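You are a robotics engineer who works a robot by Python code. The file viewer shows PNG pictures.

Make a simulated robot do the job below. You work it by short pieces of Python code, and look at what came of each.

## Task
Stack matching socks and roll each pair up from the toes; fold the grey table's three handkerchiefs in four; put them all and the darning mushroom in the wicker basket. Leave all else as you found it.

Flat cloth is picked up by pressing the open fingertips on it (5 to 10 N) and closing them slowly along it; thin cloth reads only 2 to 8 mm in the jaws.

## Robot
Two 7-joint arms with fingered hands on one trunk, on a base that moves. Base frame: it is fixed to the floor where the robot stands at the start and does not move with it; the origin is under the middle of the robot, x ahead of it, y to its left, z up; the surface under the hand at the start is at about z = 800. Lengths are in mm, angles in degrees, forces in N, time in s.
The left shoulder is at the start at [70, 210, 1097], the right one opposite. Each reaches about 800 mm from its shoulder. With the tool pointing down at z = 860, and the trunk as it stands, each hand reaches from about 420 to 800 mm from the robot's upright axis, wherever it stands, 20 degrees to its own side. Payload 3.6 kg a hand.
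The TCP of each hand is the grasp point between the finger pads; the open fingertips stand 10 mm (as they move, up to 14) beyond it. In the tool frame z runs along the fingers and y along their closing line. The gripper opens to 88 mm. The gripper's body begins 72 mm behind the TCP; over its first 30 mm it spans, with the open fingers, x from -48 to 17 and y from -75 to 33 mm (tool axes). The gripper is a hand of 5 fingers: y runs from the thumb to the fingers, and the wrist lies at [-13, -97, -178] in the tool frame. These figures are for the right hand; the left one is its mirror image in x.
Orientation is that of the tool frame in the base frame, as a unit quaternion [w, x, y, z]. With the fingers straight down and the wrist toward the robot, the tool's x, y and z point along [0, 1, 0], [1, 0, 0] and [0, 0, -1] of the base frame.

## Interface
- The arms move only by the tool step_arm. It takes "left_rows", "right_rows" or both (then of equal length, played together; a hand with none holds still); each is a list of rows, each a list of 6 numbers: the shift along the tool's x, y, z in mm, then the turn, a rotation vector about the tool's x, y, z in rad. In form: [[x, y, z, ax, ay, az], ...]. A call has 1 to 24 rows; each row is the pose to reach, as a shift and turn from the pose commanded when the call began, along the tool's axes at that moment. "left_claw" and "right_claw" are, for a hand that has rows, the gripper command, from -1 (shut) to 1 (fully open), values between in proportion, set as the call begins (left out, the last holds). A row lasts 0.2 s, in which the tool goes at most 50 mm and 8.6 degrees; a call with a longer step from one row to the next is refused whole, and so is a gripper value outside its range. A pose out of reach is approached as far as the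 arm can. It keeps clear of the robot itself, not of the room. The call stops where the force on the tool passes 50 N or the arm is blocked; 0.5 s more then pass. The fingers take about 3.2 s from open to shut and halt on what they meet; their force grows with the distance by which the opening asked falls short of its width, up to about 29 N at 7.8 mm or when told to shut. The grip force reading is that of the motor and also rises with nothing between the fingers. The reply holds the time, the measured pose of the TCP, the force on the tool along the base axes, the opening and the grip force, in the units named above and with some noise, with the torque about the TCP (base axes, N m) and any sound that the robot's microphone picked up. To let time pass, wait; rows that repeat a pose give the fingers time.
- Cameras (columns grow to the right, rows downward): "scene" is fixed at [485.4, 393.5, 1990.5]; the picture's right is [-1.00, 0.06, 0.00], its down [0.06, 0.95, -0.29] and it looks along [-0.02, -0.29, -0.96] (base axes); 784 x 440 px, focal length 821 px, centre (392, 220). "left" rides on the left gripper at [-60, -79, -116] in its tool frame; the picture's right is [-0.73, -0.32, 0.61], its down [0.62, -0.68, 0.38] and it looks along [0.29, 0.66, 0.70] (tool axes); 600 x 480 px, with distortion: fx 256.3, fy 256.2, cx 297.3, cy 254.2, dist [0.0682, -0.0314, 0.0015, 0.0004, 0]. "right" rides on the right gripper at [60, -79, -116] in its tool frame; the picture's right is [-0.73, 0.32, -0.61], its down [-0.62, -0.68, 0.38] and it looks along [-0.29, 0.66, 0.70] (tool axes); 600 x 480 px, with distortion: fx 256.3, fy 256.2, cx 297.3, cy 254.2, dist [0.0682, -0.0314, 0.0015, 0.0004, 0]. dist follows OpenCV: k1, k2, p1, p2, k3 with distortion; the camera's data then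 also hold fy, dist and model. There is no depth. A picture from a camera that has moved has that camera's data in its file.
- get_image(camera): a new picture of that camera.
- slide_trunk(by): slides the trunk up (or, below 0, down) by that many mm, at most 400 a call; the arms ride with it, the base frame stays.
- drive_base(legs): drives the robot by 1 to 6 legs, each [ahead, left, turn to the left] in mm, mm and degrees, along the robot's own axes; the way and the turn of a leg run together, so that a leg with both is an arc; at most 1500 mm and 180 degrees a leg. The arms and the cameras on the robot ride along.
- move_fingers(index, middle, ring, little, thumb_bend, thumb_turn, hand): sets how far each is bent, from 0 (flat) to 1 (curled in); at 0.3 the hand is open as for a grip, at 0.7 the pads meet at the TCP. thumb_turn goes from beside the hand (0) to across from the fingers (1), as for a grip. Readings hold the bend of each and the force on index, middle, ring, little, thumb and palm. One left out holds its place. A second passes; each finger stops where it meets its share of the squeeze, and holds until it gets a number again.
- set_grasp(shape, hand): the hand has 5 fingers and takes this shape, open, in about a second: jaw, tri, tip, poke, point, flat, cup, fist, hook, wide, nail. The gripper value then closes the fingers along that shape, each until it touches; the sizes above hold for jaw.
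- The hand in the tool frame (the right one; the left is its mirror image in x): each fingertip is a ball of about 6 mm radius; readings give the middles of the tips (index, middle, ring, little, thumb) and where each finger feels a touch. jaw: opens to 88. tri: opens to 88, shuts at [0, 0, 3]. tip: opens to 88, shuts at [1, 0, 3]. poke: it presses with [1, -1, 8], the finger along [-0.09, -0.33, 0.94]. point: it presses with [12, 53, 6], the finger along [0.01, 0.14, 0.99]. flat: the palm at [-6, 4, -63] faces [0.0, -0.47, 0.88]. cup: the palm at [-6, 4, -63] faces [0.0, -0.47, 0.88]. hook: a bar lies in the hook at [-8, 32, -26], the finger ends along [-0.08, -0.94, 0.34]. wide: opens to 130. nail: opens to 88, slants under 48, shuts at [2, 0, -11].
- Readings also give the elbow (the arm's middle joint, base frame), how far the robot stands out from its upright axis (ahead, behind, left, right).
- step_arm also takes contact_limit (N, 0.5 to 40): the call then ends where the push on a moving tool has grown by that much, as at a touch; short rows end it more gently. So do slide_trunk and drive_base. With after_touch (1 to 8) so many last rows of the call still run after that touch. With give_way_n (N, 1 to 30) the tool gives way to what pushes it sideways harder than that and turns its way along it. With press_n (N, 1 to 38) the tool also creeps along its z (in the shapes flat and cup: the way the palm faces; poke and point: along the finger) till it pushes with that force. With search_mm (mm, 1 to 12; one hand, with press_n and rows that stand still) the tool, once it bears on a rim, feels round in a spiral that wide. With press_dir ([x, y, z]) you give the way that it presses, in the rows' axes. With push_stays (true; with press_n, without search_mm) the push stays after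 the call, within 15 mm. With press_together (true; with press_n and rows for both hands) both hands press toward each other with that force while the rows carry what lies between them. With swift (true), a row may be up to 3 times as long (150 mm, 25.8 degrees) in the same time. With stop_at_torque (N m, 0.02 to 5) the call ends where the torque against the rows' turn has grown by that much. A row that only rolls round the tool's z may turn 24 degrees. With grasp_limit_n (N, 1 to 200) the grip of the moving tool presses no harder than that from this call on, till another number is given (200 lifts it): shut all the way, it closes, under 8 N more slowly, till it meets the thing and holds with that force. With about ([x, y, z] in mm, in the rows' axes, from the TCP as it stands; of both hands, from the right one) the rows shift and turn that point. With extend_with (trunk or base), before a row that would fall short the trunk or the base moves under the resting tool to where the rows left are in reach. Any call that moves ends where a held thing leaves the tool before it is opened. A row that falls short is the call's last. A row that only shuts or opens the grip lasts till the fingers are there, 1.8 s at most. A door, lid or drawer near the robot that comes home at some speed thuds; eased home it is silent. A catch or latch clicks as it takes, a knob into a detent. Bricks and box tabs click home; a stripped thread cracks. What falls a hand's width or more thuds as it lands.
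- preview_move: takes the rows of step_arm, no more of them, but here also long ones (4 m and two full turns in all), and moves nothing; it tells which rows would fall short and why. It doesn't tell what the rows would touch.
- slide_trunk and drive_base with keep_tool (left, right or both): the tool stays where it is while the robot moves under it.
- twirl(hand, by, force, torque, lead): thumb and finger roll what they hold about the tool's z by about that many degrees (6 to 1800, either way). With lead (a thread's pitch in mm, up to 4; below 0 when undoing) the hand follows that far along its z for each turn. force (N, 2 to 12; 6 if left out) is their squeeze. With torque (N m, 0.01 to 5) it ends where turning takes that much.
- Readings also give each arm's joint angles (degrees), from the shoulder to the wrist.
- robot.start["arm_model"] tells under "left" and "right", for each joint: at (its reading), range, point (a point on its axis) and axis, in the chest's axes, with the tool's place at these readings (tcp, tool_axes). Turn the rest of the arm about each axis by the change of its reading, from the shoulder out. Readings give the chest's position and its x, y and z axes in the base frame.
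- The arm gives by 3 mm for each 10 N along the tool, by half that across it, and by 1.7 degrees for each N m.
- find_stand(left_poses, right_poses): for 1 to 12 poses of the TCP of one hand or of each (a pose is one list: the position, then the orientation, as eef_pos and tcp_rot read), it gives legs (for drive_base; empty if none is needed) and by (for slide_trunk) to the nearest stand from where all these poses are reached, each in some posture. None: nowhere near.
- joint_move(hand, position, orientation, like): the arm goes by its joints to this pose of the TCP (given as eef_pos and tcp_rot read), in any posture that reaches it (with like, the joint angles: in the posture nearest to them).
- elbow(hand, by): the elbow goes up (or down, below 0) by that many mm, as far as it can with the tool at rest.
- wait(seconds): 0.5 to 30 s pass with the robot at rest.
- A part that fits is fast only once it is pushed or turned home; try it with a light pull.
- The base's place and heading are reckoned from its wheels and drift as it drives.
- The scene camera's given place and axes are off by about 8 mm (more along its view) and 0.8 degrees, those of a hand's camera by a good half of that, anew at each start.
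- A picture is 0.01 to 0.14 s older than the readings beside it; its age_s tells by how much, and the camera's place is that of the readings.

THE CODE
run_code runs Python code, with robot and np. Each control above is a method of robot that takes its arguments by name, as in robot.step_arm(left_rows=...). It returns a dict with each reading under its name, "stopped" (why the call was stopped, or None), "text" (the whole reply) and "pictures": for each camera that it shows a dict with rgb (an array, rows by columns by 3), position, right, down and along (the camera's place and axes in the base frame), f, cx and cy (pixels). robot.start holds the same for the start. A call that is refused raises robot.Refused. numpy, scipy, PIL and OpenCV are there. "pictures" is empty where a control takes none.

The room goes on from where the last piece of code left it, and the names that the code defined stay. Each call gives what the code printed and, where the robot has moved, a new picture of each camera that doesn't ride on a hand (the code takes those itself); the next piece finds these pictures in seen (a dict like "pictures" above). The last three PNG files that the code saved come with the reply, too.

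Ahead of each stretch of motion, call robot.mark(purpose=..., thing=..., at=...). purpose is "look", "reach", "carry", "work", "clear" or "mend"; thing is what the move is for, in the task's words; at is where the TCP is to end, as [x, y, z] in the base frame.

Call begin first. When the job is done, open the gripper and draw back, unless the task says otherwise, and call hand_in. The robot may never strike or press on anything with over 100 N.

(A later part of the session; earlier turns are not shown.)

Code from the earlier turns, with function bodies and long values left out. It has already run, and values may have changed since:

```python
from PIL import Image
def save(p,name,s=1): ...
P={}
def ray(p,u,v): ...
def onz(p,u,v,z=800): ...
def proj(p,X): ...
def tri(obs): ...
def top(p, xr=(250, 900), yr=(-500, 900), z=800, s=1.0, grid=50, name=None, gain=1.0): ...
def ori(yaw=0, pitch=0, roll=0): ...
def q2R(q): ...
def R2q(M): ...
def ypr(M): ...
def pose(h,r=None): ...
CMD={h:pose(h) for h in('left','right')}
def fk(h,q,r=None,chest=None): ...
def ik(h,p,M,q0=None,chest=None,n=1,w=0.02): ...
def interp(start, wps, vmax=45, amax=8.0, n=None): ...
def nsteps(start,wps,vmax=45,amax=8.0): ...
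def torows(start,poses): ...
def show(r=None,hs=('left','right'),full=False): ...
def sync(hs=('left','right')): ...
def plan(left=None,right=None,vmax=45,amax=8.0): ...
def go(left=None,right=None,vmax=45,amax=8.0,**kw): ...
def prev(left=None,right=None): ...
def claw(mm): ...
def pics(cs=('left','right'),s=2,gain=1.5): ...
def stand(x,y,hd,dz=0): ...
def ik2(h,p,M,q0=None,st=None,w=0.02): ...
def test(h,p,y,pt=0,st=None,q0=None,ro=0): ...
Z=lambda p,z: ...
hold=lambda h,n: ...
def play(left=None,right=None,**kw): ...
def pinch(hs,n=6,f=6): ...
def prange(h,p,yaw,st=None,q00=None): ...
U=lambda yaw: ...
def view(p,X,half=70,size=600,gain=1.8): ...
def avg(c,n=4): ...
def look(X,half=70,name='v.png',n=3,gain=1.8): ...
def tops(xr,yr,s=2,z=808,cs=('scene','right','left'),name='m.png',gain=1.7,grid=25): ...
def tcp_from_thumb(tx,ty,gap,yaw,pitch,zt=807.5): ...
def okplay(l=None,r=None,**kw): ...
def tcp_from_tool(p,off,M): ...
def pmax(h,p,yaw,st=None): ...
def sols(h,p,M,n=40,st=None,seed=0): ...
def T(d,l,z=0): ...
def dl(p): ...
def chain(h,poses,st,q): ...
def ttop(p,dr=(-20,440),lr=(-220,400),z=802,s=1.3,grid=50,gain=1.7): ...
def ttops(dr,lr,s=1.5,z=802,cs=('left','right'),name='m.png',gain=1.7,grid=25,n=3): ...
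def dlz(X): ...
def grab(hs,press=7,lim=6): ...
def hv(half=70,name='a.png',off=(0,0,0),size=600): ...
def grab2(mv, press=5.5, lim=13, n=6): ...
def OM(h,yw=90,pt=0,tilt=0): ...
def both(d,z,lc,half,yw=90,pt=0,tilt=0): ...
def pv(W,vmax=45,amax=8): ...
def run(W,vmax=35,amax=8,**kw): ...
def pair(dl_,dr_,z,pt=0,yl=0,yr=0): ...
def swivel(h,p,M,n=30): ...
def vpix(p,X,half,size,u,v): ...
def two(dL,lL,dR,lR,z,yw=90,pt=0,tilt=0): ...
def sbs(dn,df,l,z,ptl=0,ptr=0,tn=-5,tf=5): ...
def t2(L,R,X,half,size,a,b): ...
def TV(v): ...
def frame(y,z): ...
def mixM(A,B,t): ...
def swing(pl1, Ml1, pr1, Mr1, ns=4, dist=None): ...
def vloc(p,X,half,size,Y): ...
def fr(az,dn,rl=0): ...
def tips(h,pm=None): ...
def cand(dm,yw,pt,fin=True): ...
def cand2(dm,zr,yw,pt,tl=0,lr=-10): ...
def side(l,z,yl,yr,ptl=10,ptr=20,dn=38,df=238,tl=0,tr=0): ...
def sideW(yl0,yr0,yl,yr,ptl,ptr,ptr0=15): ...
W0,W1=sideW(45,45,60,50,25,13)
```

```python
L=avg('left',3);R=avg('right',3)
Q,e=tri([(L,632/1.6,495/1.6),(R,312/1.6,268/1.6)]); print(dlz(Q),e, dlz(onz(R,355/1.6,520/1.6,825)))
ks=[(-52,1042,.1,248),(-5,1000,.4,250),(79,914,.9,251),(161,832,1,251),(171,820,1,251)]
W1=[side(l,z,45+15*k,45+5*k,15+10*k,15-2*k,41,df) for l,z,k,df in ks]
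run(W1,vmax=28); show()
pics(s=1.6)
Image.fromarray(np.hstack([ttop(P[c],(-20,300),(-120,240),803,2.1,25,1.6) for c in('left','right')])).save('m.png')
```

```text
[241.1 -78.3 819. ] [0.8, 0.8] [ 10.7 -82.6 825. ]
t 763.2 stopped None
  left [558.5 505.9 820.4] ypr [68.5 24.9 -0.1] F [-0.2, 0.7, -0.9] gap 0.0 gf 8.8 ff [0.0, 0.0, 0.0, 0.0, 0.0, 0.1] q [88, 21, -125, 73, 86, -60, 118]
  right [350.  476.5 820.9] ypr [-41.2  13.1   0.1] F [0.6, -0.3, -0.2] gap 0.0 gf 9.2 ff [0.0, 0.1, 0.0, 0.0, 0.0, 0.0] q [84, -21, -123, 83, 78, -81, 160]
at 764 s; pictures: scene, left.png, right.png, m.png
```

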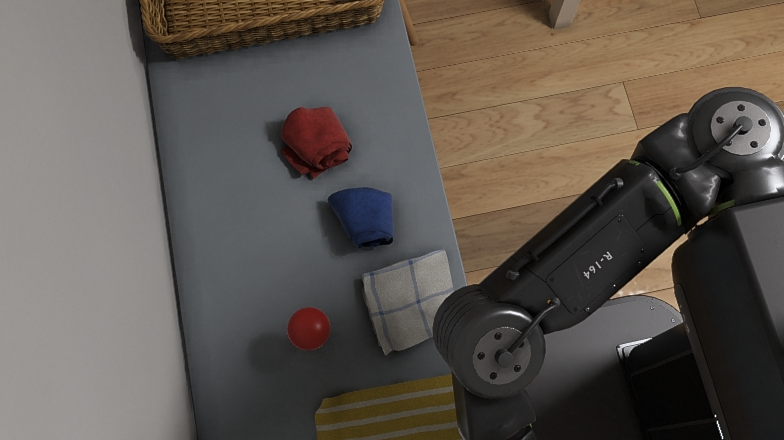

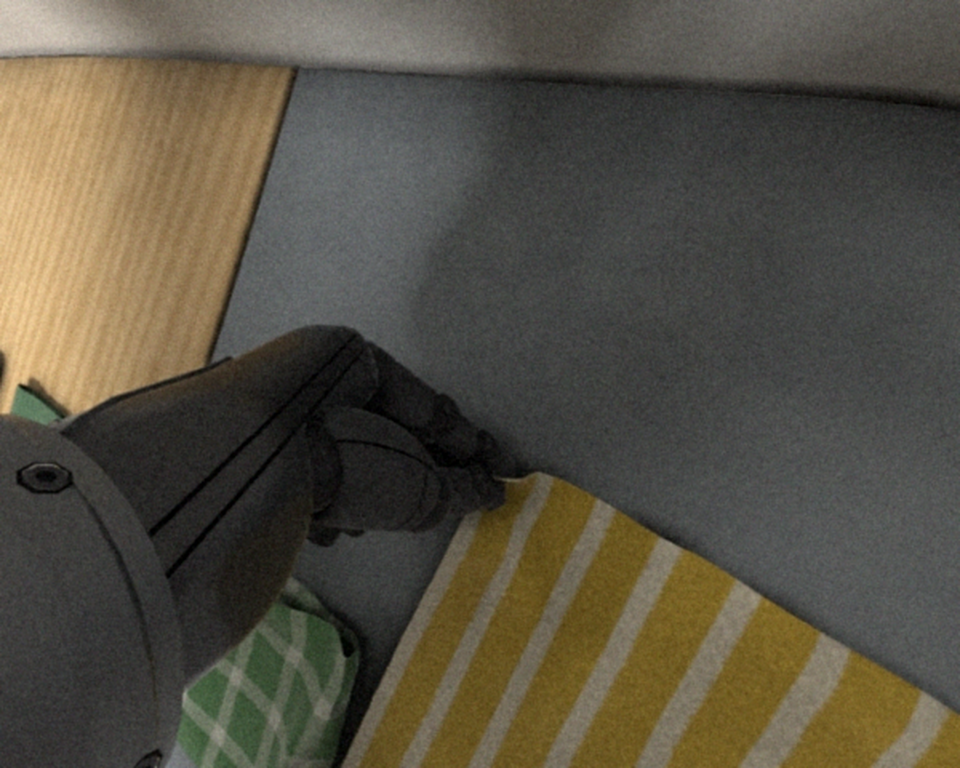

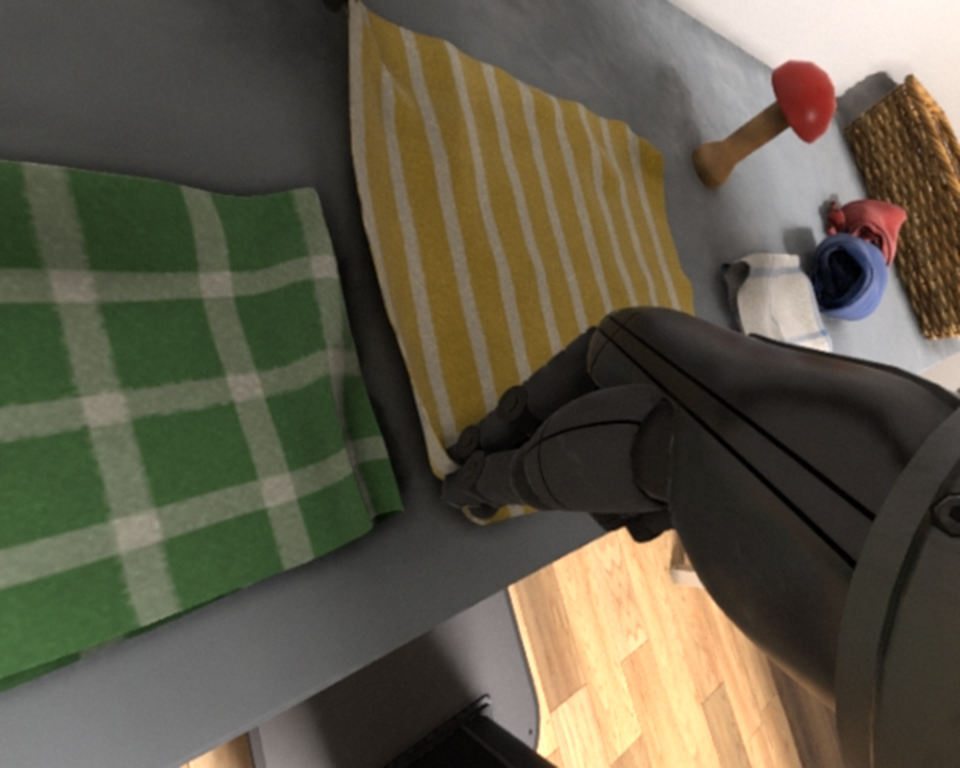

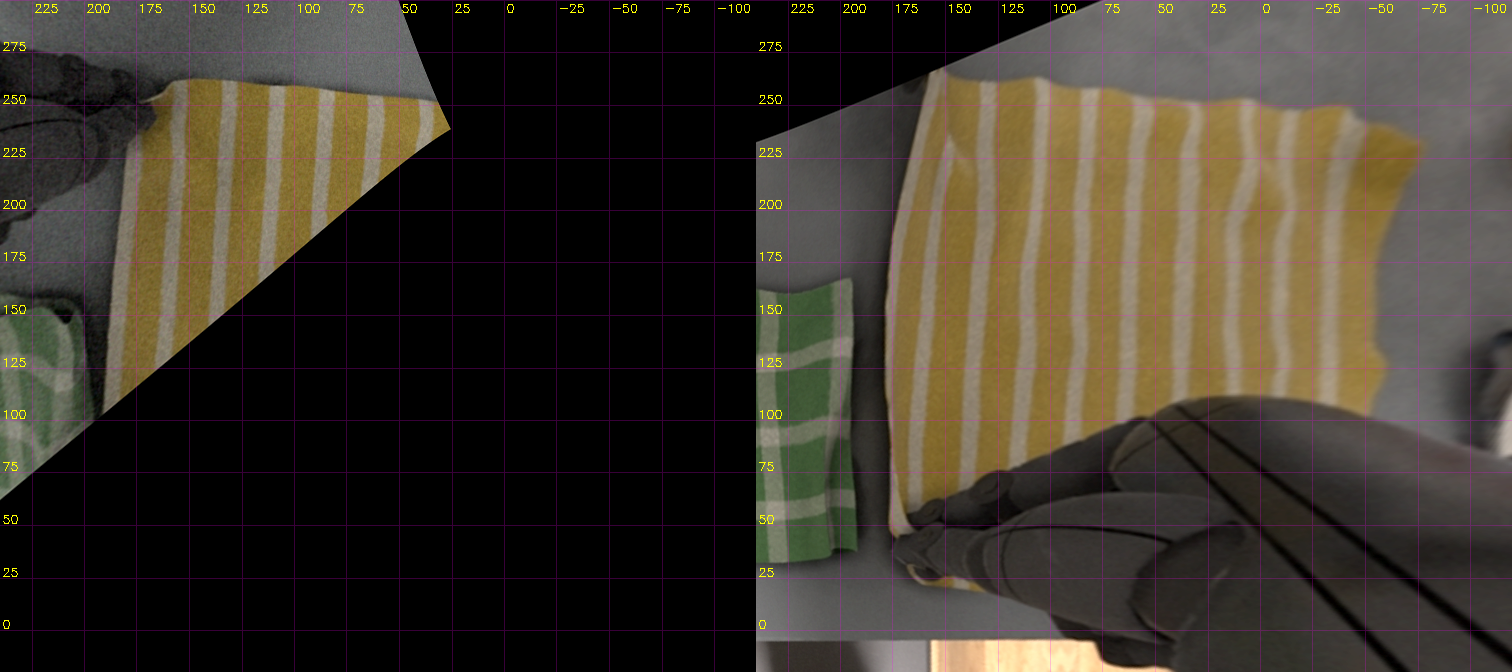

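```python
robot.mark(purpose='clear',thing='yellow handkerchief',at=T(200,175,900).tolist())
(pl,Ml),(pr,Mr)=CMD['left'],CMD['right']
l=[(pl,Ml)]*2+[(pl+TV((4,6,2)),Ml),(pl+TV((9,12,8)),Ml),(pl+TV((10,14,35)),Ml)]
r=[(pr,Mr)]*2+[(pr+TV((-4,3,3)),Mr),(pr+TV((-9,6,10)),Mr),(pr+TV((-8,4,35)),Mr)]
okplay(l,r,lc=claw(20),rc=claw(20))
W=[((T(215,180,895),OM('left',-30,12)),(T(85,80,895),OM('right',-28,10))),pair((140,170),(132,-30),895)]
print(pv(W))
robot.mark(purpose='reach',thing='yellow handkerchief',at=T(140,170,812).tolist())
run(W,vmax=42,lc=claw(26),rc=claw(26)); show()
ttops((-20,300),(-120,240),s=2.1,z=803,gain=1.6)
pics(s=1.6)
```

```text
['every row is in reach']
t 769.8 stopped None
  left [448.6 488.5 895. ] ypr [ 8.3  0.  -0.3] F [0.2, 0.5, -1.2] gap 27.0 gf 0.1 ff [0.0, 0.0, 0.0, 0.0, 0.0, 0.0] q [97, 41, -129, 127, 31, -66, 109]
  right [470.4 289.1 895.5] ypr [8.3 0.2 0. ] F [0.2, 0.4, 0.1] gap 26.6 gf 0.0 ff [0.1, 0.1, 0.0, 0.0, 0.0, 0.0] q [104, 20, -135, 124, 38, -65, 125]
at 770 s; pictures: scene, m.png, left.png, right.png
```

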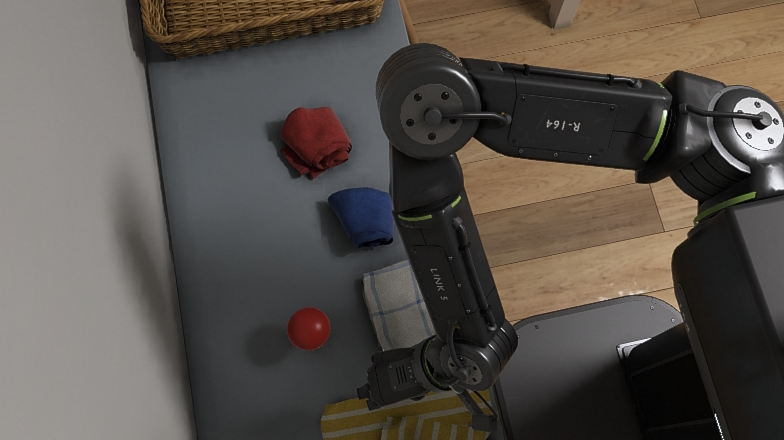

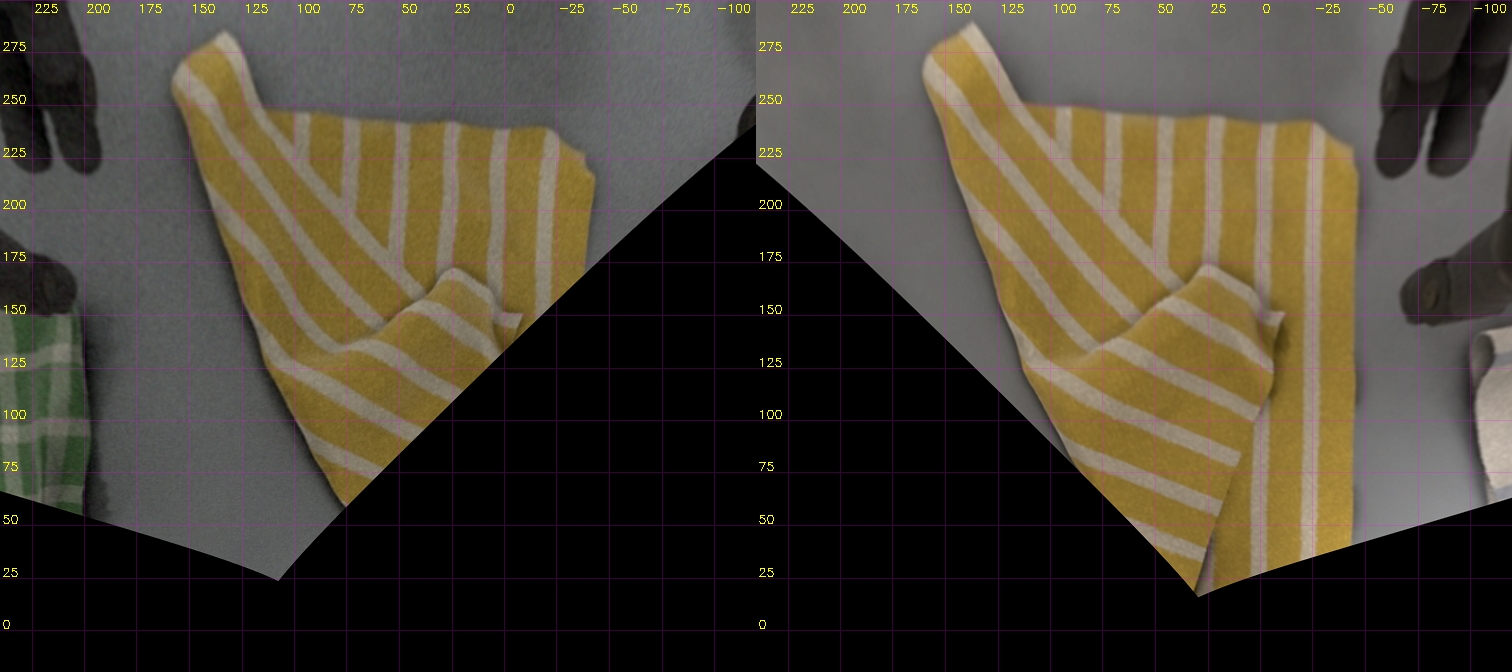

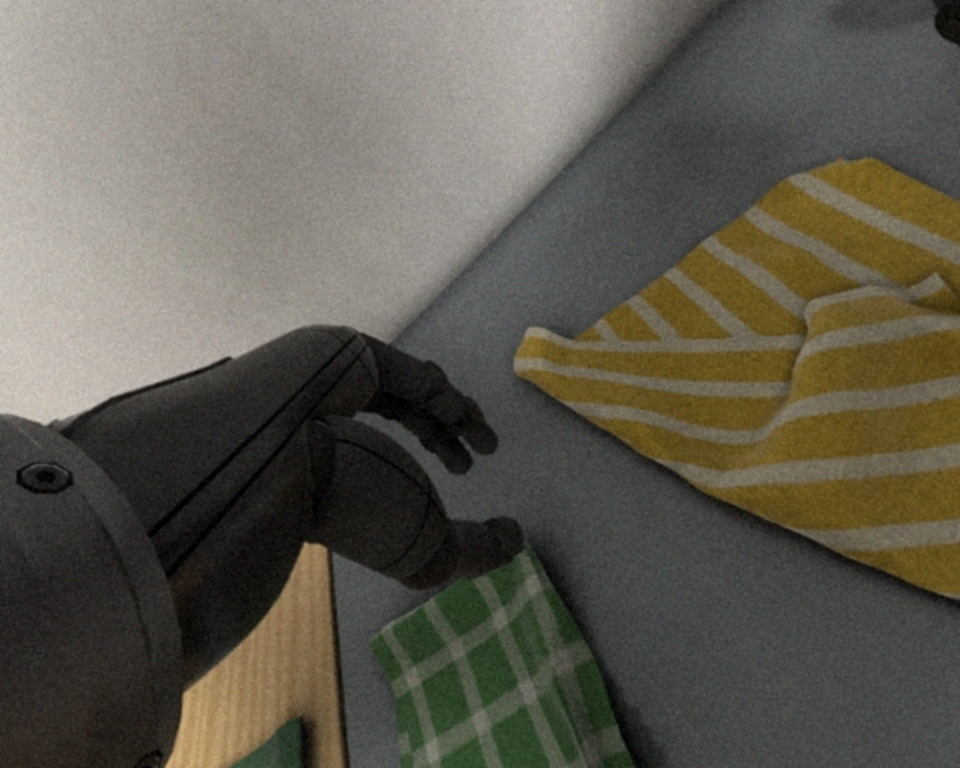

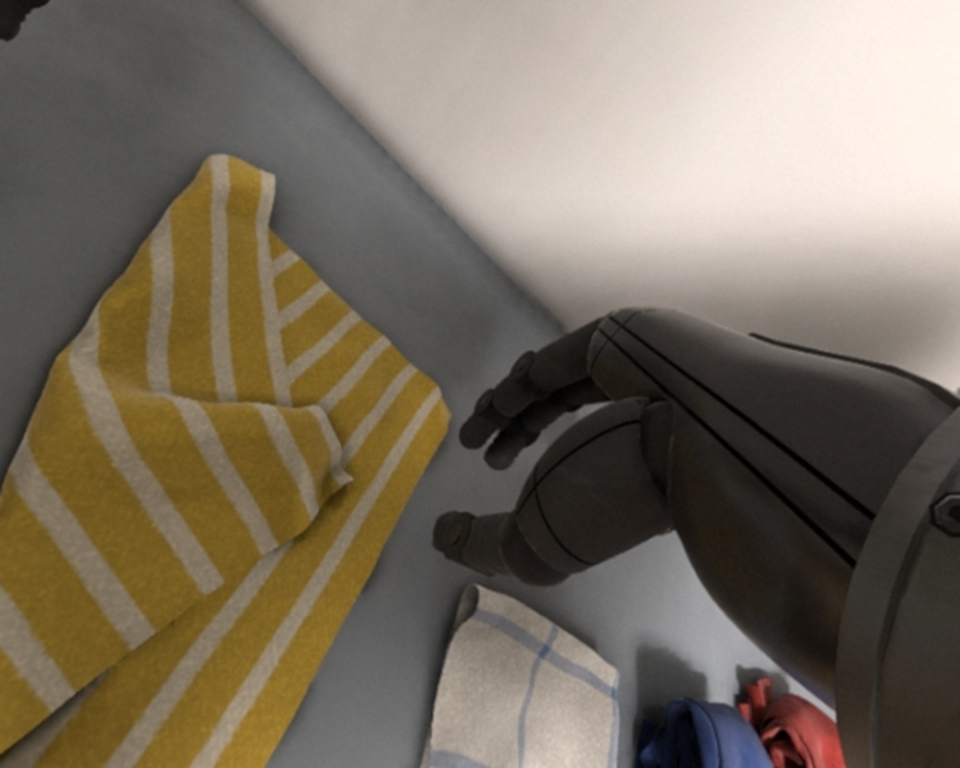

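```python
L=avg('left',5);R=avg('right',5);S=avg('scene',5)
X=T(228,-30,805)
Image.fromarray(np.hstack([view(L,X,45,520,1.9),view(R,X,45,520,1.6),view(S,X,45,520,1.9)])).save('v.png')
Image.fromarray(np.hstack([ttop(R,(-20,300),(-120,120),803,2.4,25,1.6),ttop(S,(-20,300),(-120,120),803,2.4,25,1.9)])).save('m.png')
```

```text
at 770 s; pictures: v.png, m.png
```

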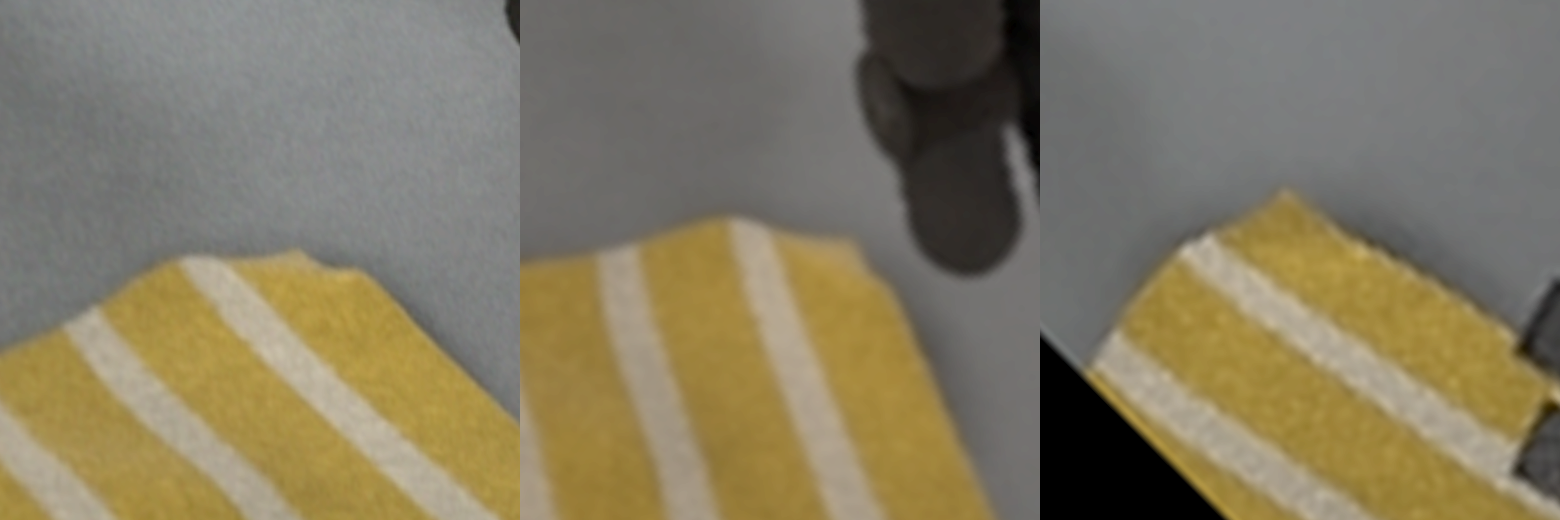

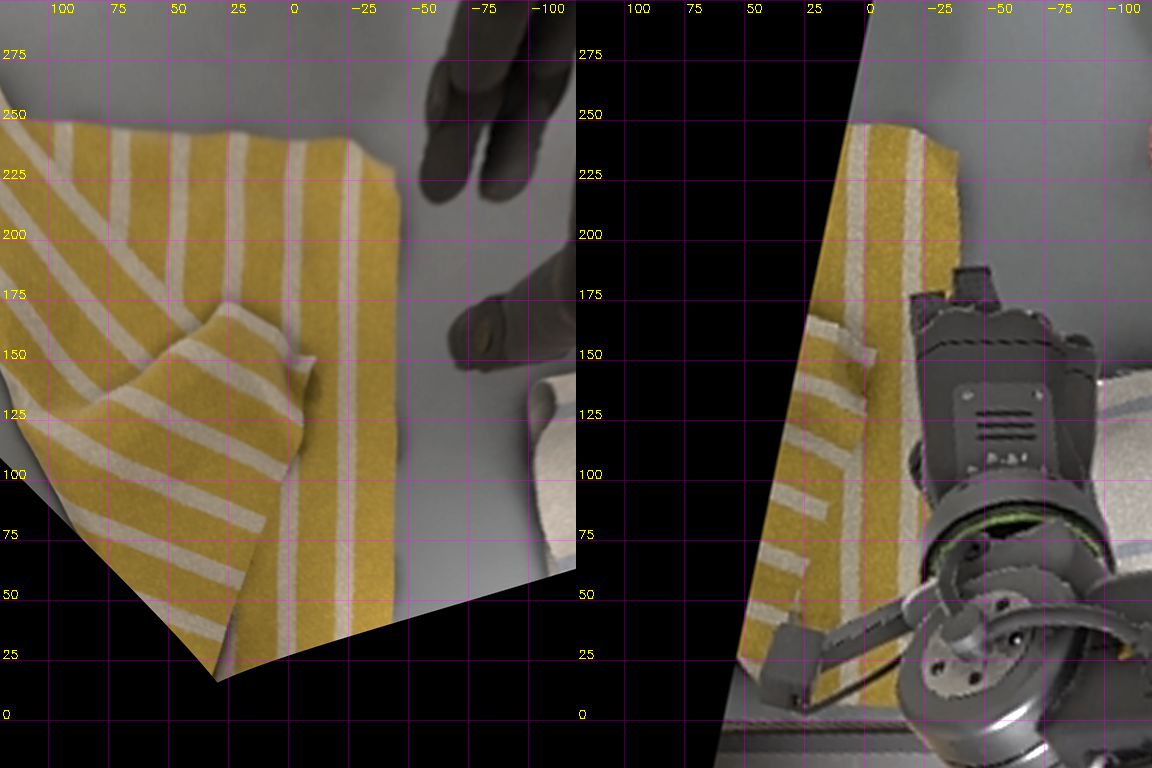

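```python
def sb(dn,df,l,z,lean=0,yl=90,yr=90,tn=0,tf=0):
    return (T(df,l,z),OM('left',yl,lean,tf)),(T(dn,l,z),OM('right',yr,-lean,tn))
Wa=[((T(185,90,900),OM('left',45,0)),(T(70,-25,890),OM('right',45,0))),sb(23,222,-18,850),sb(23,222,-18,813)]
Wb=[sb(23,222,-14,850),sb(30,229,50,950),sb(37,236,140,1030),sb(38,237,180,1032)]
Wc=[sb(38,237,160,1012,0),sb(38,237,118,970,5),sb(38,237,45,897,14),sb(38,237,-18,832,22),sb(38,237,-28,820,24)]
print(pv(Wa),pv(Wa+Wb),pv(Wa+Wb+Wc))
```

```text
['every row is in reach'] ['every row is in reach'] ['every row is in reach']
at 770 s; pictures: scene
```

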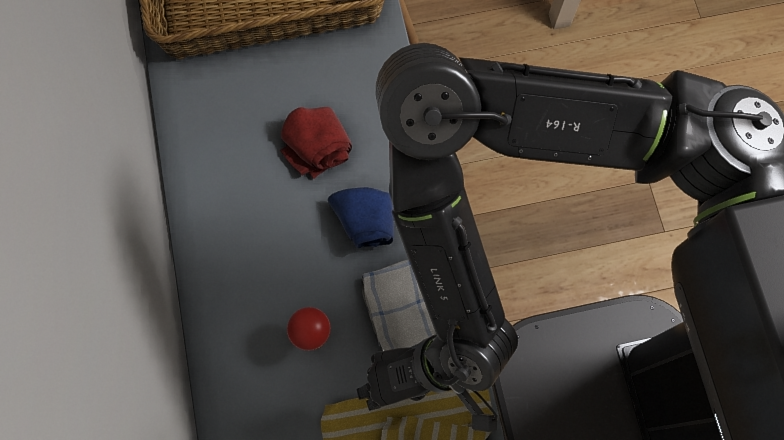

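```python
robot.mark(purpose='mend',thing='yellow handkerchief',at=T(222,-18,811).tolist())
run(Wa[:2],vmax=42); show()
ttops((-20,280),(-100,100),s=2.6,z=803,gain=1.6,cs=('left','right','scene'))
```

```text
t 773.4 stopped None
  left [557.5 315.6 848.7] ypr [-81.2   0.3   0. ] F [-0.1, -0.4, -0.3] gap 27.0 gf 0.0 ff [0.0, 0.0, 0.0, 0.1, 0.0, 0.2] q [78, 13, -106, 66, 116, -40, -52]
  right [360.1 284.7 849.7] ypr [98.1 -0.1 -0.4] F [0.4, 0.6, 0.4] gap 26.6 gf 0.1 ff [0.0, 0.0, 0.0, 0.1, 0.1, 0.0] q [100, 32, -143, 124, 39, -11, 34]
at 773 s; pictures: scene, m.png
```

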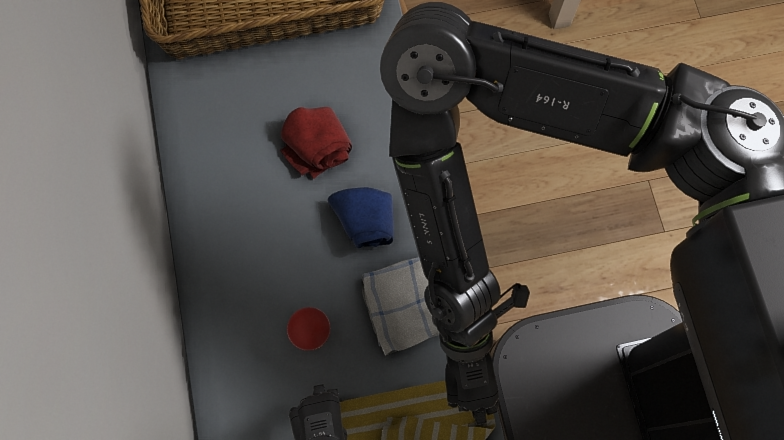

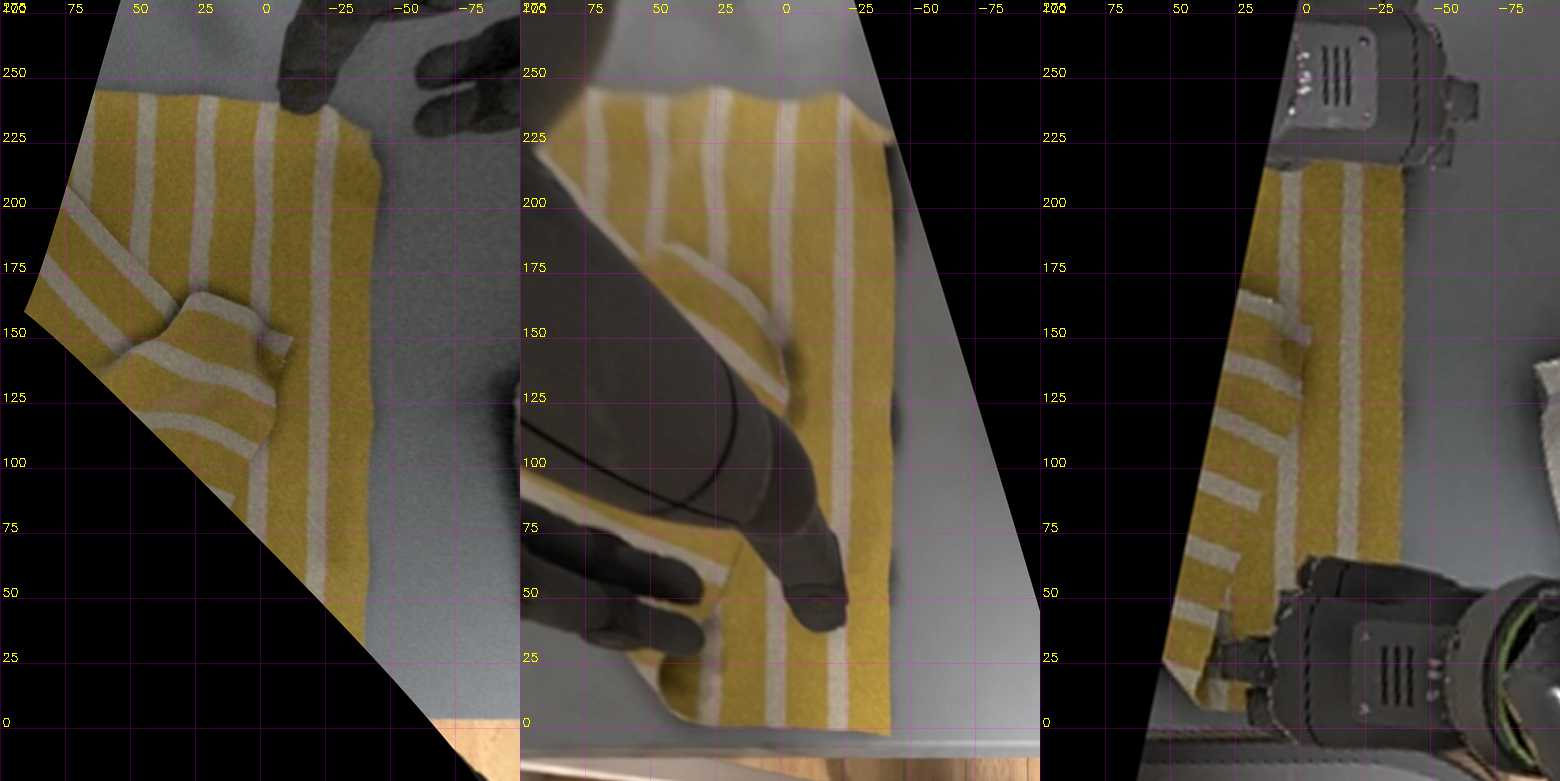

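```python
run([sb(19,222,-19,813)],vmax=20)
grab2({'left':(0,0,0),'right':(0,0,0)},press=5.5,lim=10.5,n=2)
show()
run([sb(20,222,-19,825),sb(22,223,-14,850)],vmax=20,grasp_limit_n=8.5); show()
hv(60,off=(0,0,-10),size=700)
```

```text
[('left', 809.7, 6.9), ('right', 810.1, 6.0)]
t 779.8 stopped None
  left [557.7 313.2 810.7] ypr [-81.6   0.    0. ] F [-1.8, 1.2, 6.2] gap 0.0 gf 10.5 ff [0.0, 0.0, 0.1, 0.1, 0.0, 0.0] q [72, 10, -105, 58, 118, -40, -59]
  right [355.6 285.8 811.9] ypr [98.8  0.2  0.2] F [-0.2, -0.1, 4.5] gap 0.0 gf 10.1 ff [0.0, 0.0, 0.0, 0.0, 0.1, 0.0] q [92, 31, -141, 118, 36, -11, 32]
t 781.0 stopped None
  left [556.6 319.5 850.5] ypr [-81.7   0.   -0.1] F [0.1, -0.1, -0.4] gap 0.0 gf 3.1 ff [0.1, 0.1, 0.0, 0.1, 0.0, 0.0] q [77, 14, -105, 66, 116, -41, -53]
  right [359.7 288.7 850.9] ypr [98.1 -0.2 -0.4] F [-0.1, 0.6, 0.0] gap 0.0 gf 8.9 ff [0.0, 0.0, 0.0, 0.1, 0.0, 0.1] q [99, 31, -142, 124, 39, -12, 33]
at 782 s; pictures: scene, a.png
```

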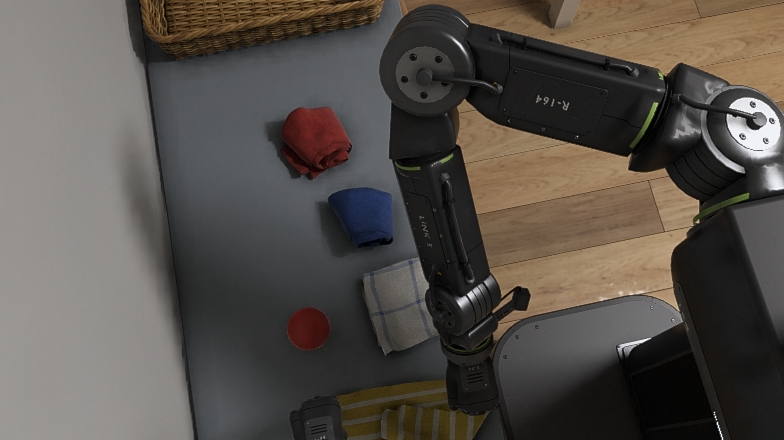

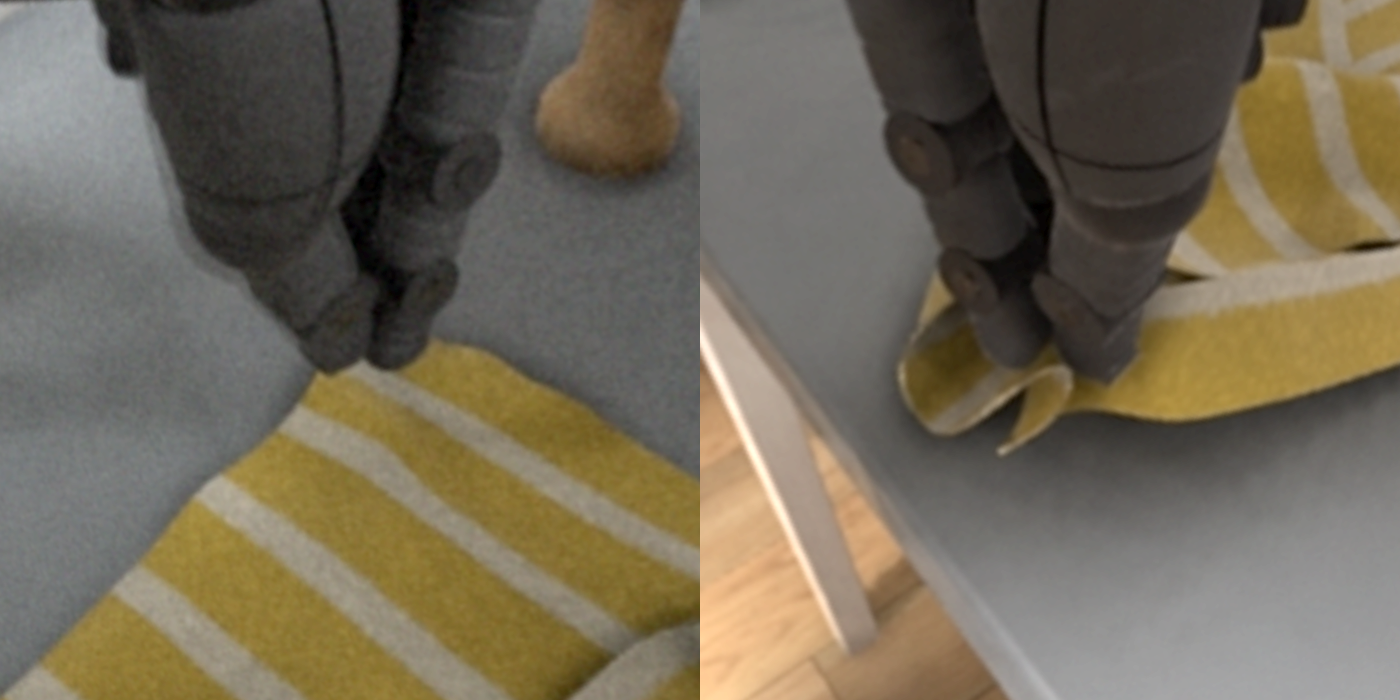

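```python
ttops((150,280),(-80,60),s=3.7,z=803,gain=1.6,cs=('left','right','scene'),grid=10)
show(full=True)
```

```text
t 781.0 stopped None
  left [556.6 319.5 850.5] ypr [-81.7   0.   -0.1] F [0.1, -0.1, -0.4] gap 0.0 gf 3.1 ff [0.1, 0.1, 0.0, 0.1, 0.0, 0.0] q [77, 14, -105, 66, 116, -41, -53]
    tips [[-7.9, 2.4, 3.8], [7.0, 1.2, 3.2], [22.0, -4.8, -53.5], [30.2, -5.1, -57.1], [-1.4, -2.7, 2.9]] bend [0.69, 0.72, 1.0, 1.0, 0.7, 1.0] elbow [347.0, 596.0, 1138.0]
  right [359.7 288.7 850.9] ypr [98.1 -0.2 -0.4] F [-0.1, 0.6, 0.0] gap 0.0 gf 8.9 ff [0.0, 0.0, 0.0, 0.1, 0.0, 0.1] q [99, 31, -142, 124, 39, -12, 33]
    tips [[7.1, -0.3, 2.9], [-10.0, 1.0, 4.9], [-20.9, -4.2, -55.0], [-31.4, -5.2, -59.3], [-3.0, -7.8, 4.3]] bend [0.71, 0.71, 1.0, 1.0, 0.7, 1.0] elbow [414.0, -11.0, 1237.0]
at 782 s; pictures: m.png
```

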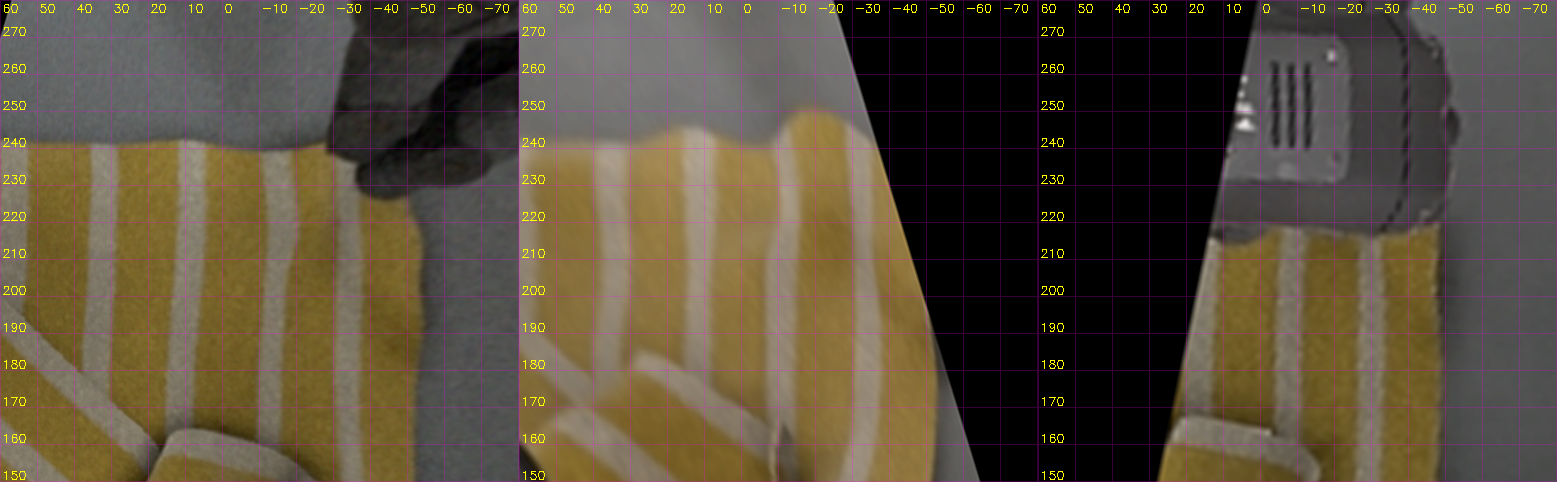

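```python
robot.mark(purpose='mend',thing='yellow handkerchief',at=T(220,-26,811).tolist())
Ml=OM('left',90,0,0); Mr=CMD['right'][1]
l=interp(CMD['left'],[(T(220,-25,835),Ml),(T(220,-26,813),Ml)],n=[4,2])
r=interp(CMD['right'],[(T(23,-18,835),Mr)],n=[6])
okplay(l,r,lc=claw(27))
grab2({'left':(0,0,0)},press=6.5,lim=12,n=3)
show()
run([((T(220,-26,825),Ml),(T(23,-18,837),Mr)),sb(24,221,-18,850)],vmax=20,grasp_limit_n=9); show()
hv(60,off=(0,0,-10),size=700)
```

```text
[('left', 810.0, 9.7)]
t 787.7 stopped None
  left [557.5 305.6 810.6] ypr [-81.6   0.    0. ] F [0.1, 0.4, 6.7] gap 0.0 gf 12.4 ff [0.0, 0.0, 0.1, 0.1, 0.0, 0.0] q [72, 9, -105, 58, 117, -40, -58]
  right [360.  285.4 834.5] ypr [98.1 -0.2 -0.4] F [0.4, 0.7, 0.2] gap 0.0 gf 8.6 ff [0.0, 0.0, 0.0, 0.1, 0.0, 0.0] q [96, 32, -142, 122, 38, -11, 33]
t 788.8 stopped None
  left [555.3 315.5 851.4] ypr [-81.6   0.   -0.1] F [-0.3, 0.0, -0.5] gap 0.0 gf 9.3 ff [0.0, 0.1, 0.0, 0.0, 0.0, 0.1] q [77, 13, -105, 67, 115, -41, -52]
  right [361.2 286.  849.8] ypr [98.5  0.2  0.2] F [0.0, 0.1, 0.1] gap 0.0 gf 9.1 ff [0.1, 0.0, 0.1, 0.0, 0.0, 0.0] q [101, 30, -144, 123, 40, -10, 33]
at 789 s; pictures: scene, a.png
```

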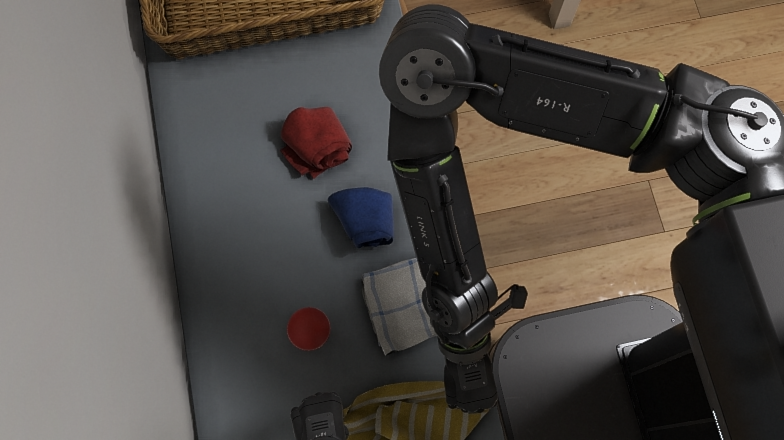

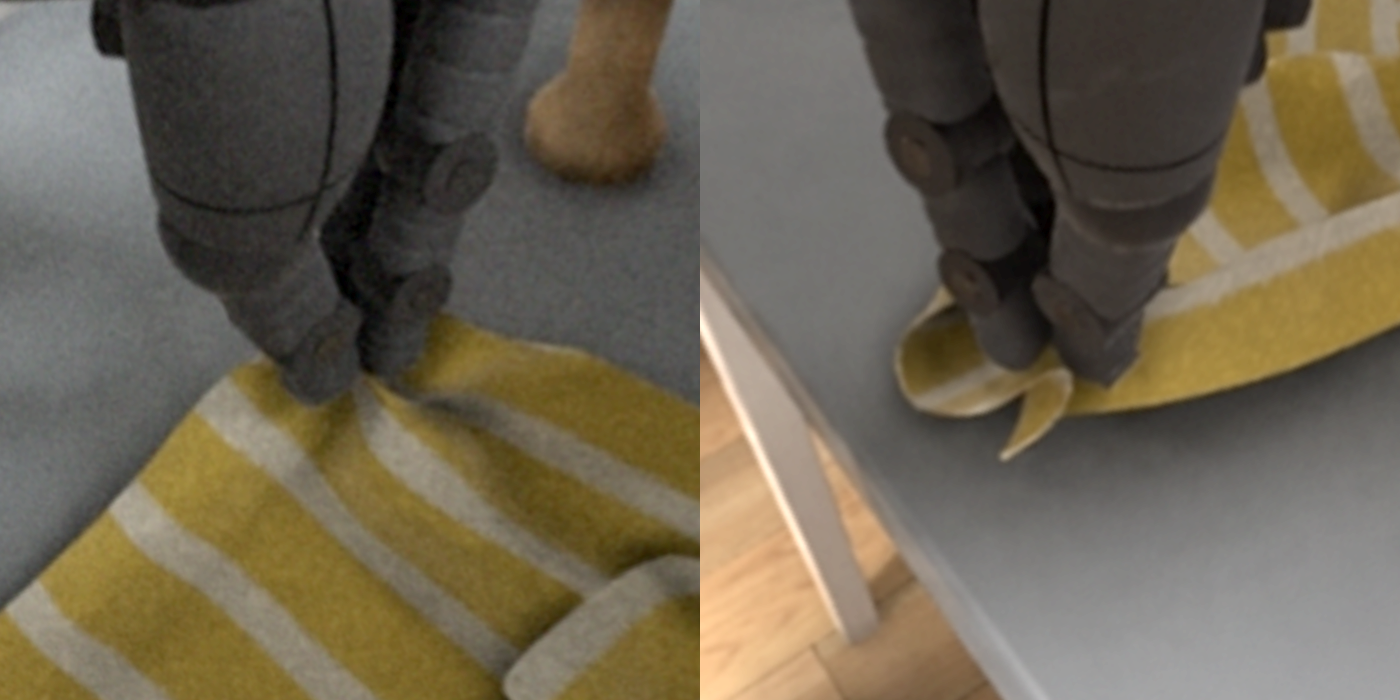

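```python
robot.mark(purpose='mend',thing='yellow handkerchief',at=T(238,172,1035).tolist())
Wb=[sb(30,229,35,950),sb(37,236,110,1035),sb(38,237,172,1038)]
run(Wb,vmax=30); show()
pics(s=1.6)
```

```text
t 792.5 stopped None
  left [ 543.2  504.8 1037.7] ypr [-81.6  -0.2  -0. ] F [-0.6, 0.8, -0.3] gap 0.0 gf 9.0 ff [0.1, 0.1, 0.0, 0.1, 0.1, 0.0] q [96, 43, -98, 83, 126, -64, -59]
  right [ 346.8  475.4 1038.7] ypr [98.6 -0.2  0.2] F [0.4, 0.5, 0.0] gap 0.0 gf 9.4 ff [0.0, 0.0, 0.1, 0.1, 0.0, 0.0] q [141, -10, -136, 113, 50, 12, 79]
at 794 s; pictures: scene, left.png, right.png
```

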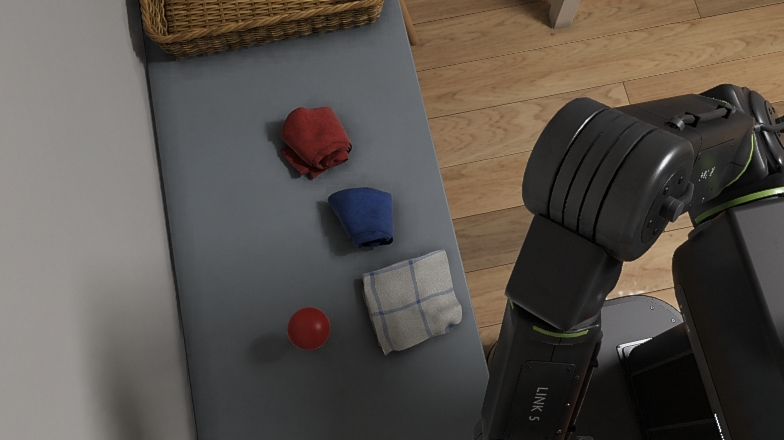

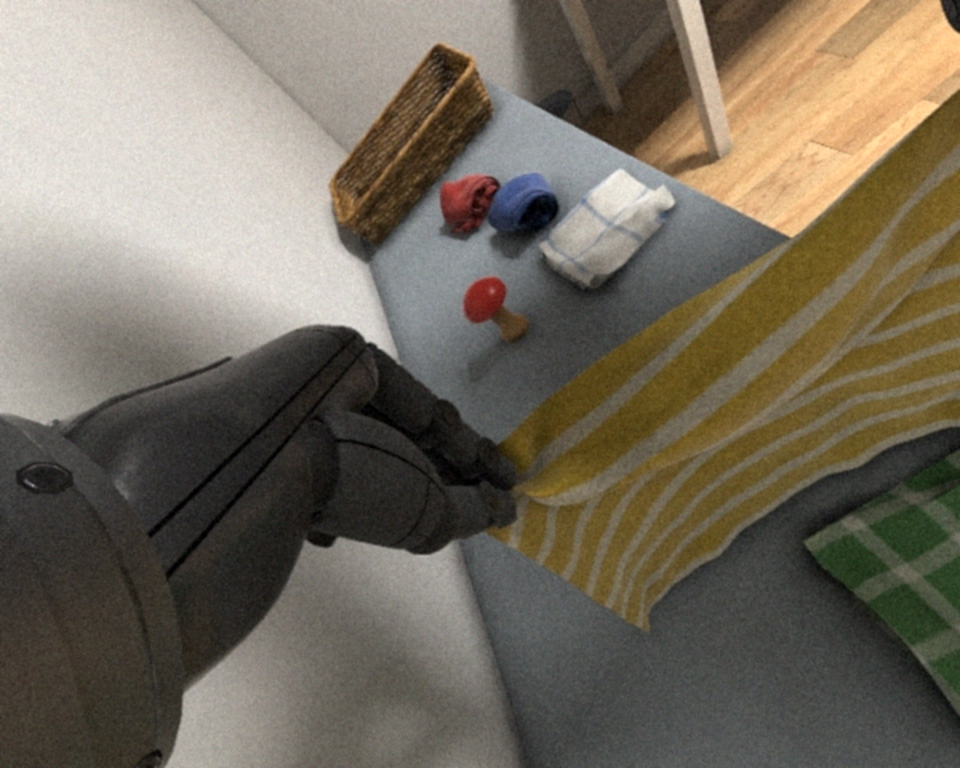

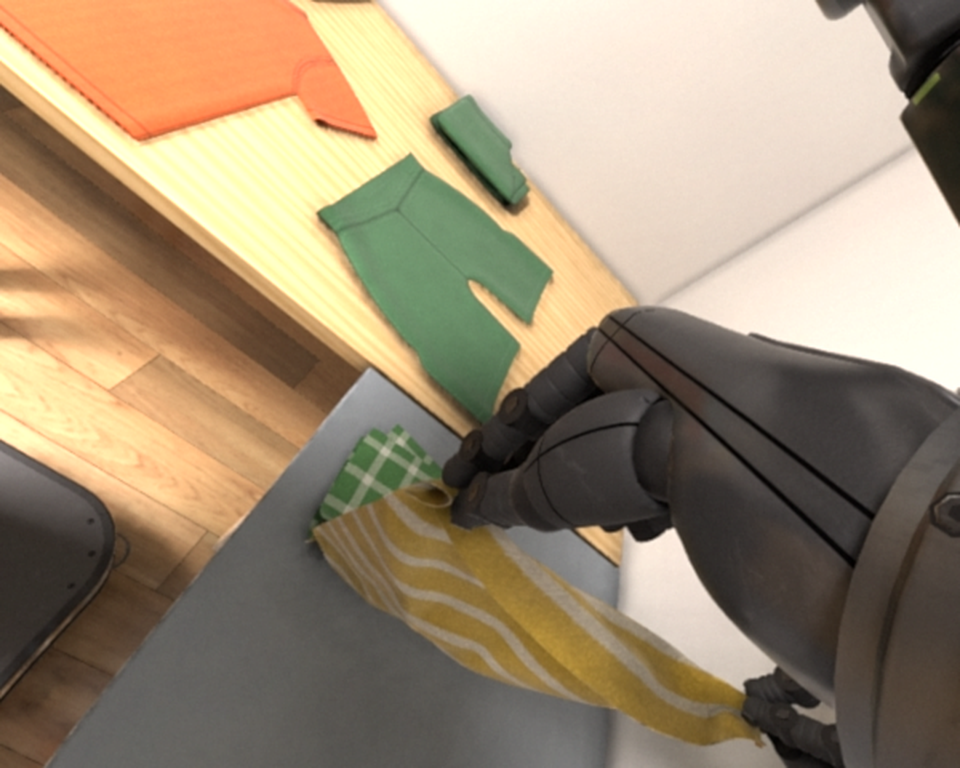

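```python
robot.mark(purpose='mend',thing='yellow handkerchief',at=T(239,-25,820).tolist())
def sb2(l,z,ll,lr,dn=38,df=240): return (T(df,l,z),OM('left',90,ll,0)),(T(dn,l,z),OM('right',90,-lr,0))
Wc=[sb2(167,1010,0,0),sb2(126,968,3,4),sb2(52,894,9,11),sb2(-14,829,14,18),sb2(-25,819,15,20)]
run(Wc,vmax=28); show()
ttops((-20,300),(-120,240),s=2.1,z=803,gain=1.6)
hv(60,off=(0,0,-10),size=700)
```

```text
t 798.2 stopped None
  left [577.1 310.9 818.3] ypr [-81.9  15.    0.4] F [-0.5, -0.5, 0.6] gap 0.0 gf 8.6 ff [0.0, 0.0, 0.0, 0.0, 0.0, 0.0] q [76, -2, -110, 46, 112, -50, -50]
  right [377.1 279.2 819.5] ypr [ 98.2 -19.8  -0.1] F [0.4, -0.5, -0.5] gap 0.0 gf 9.3 ff [0.0, 0.0, 0.0, 0.0, 0.1, 0.1] q [79, 47, -130, 111, 3, 11, 50]
at 798 s; pictures: scene, m.png, a.png
```

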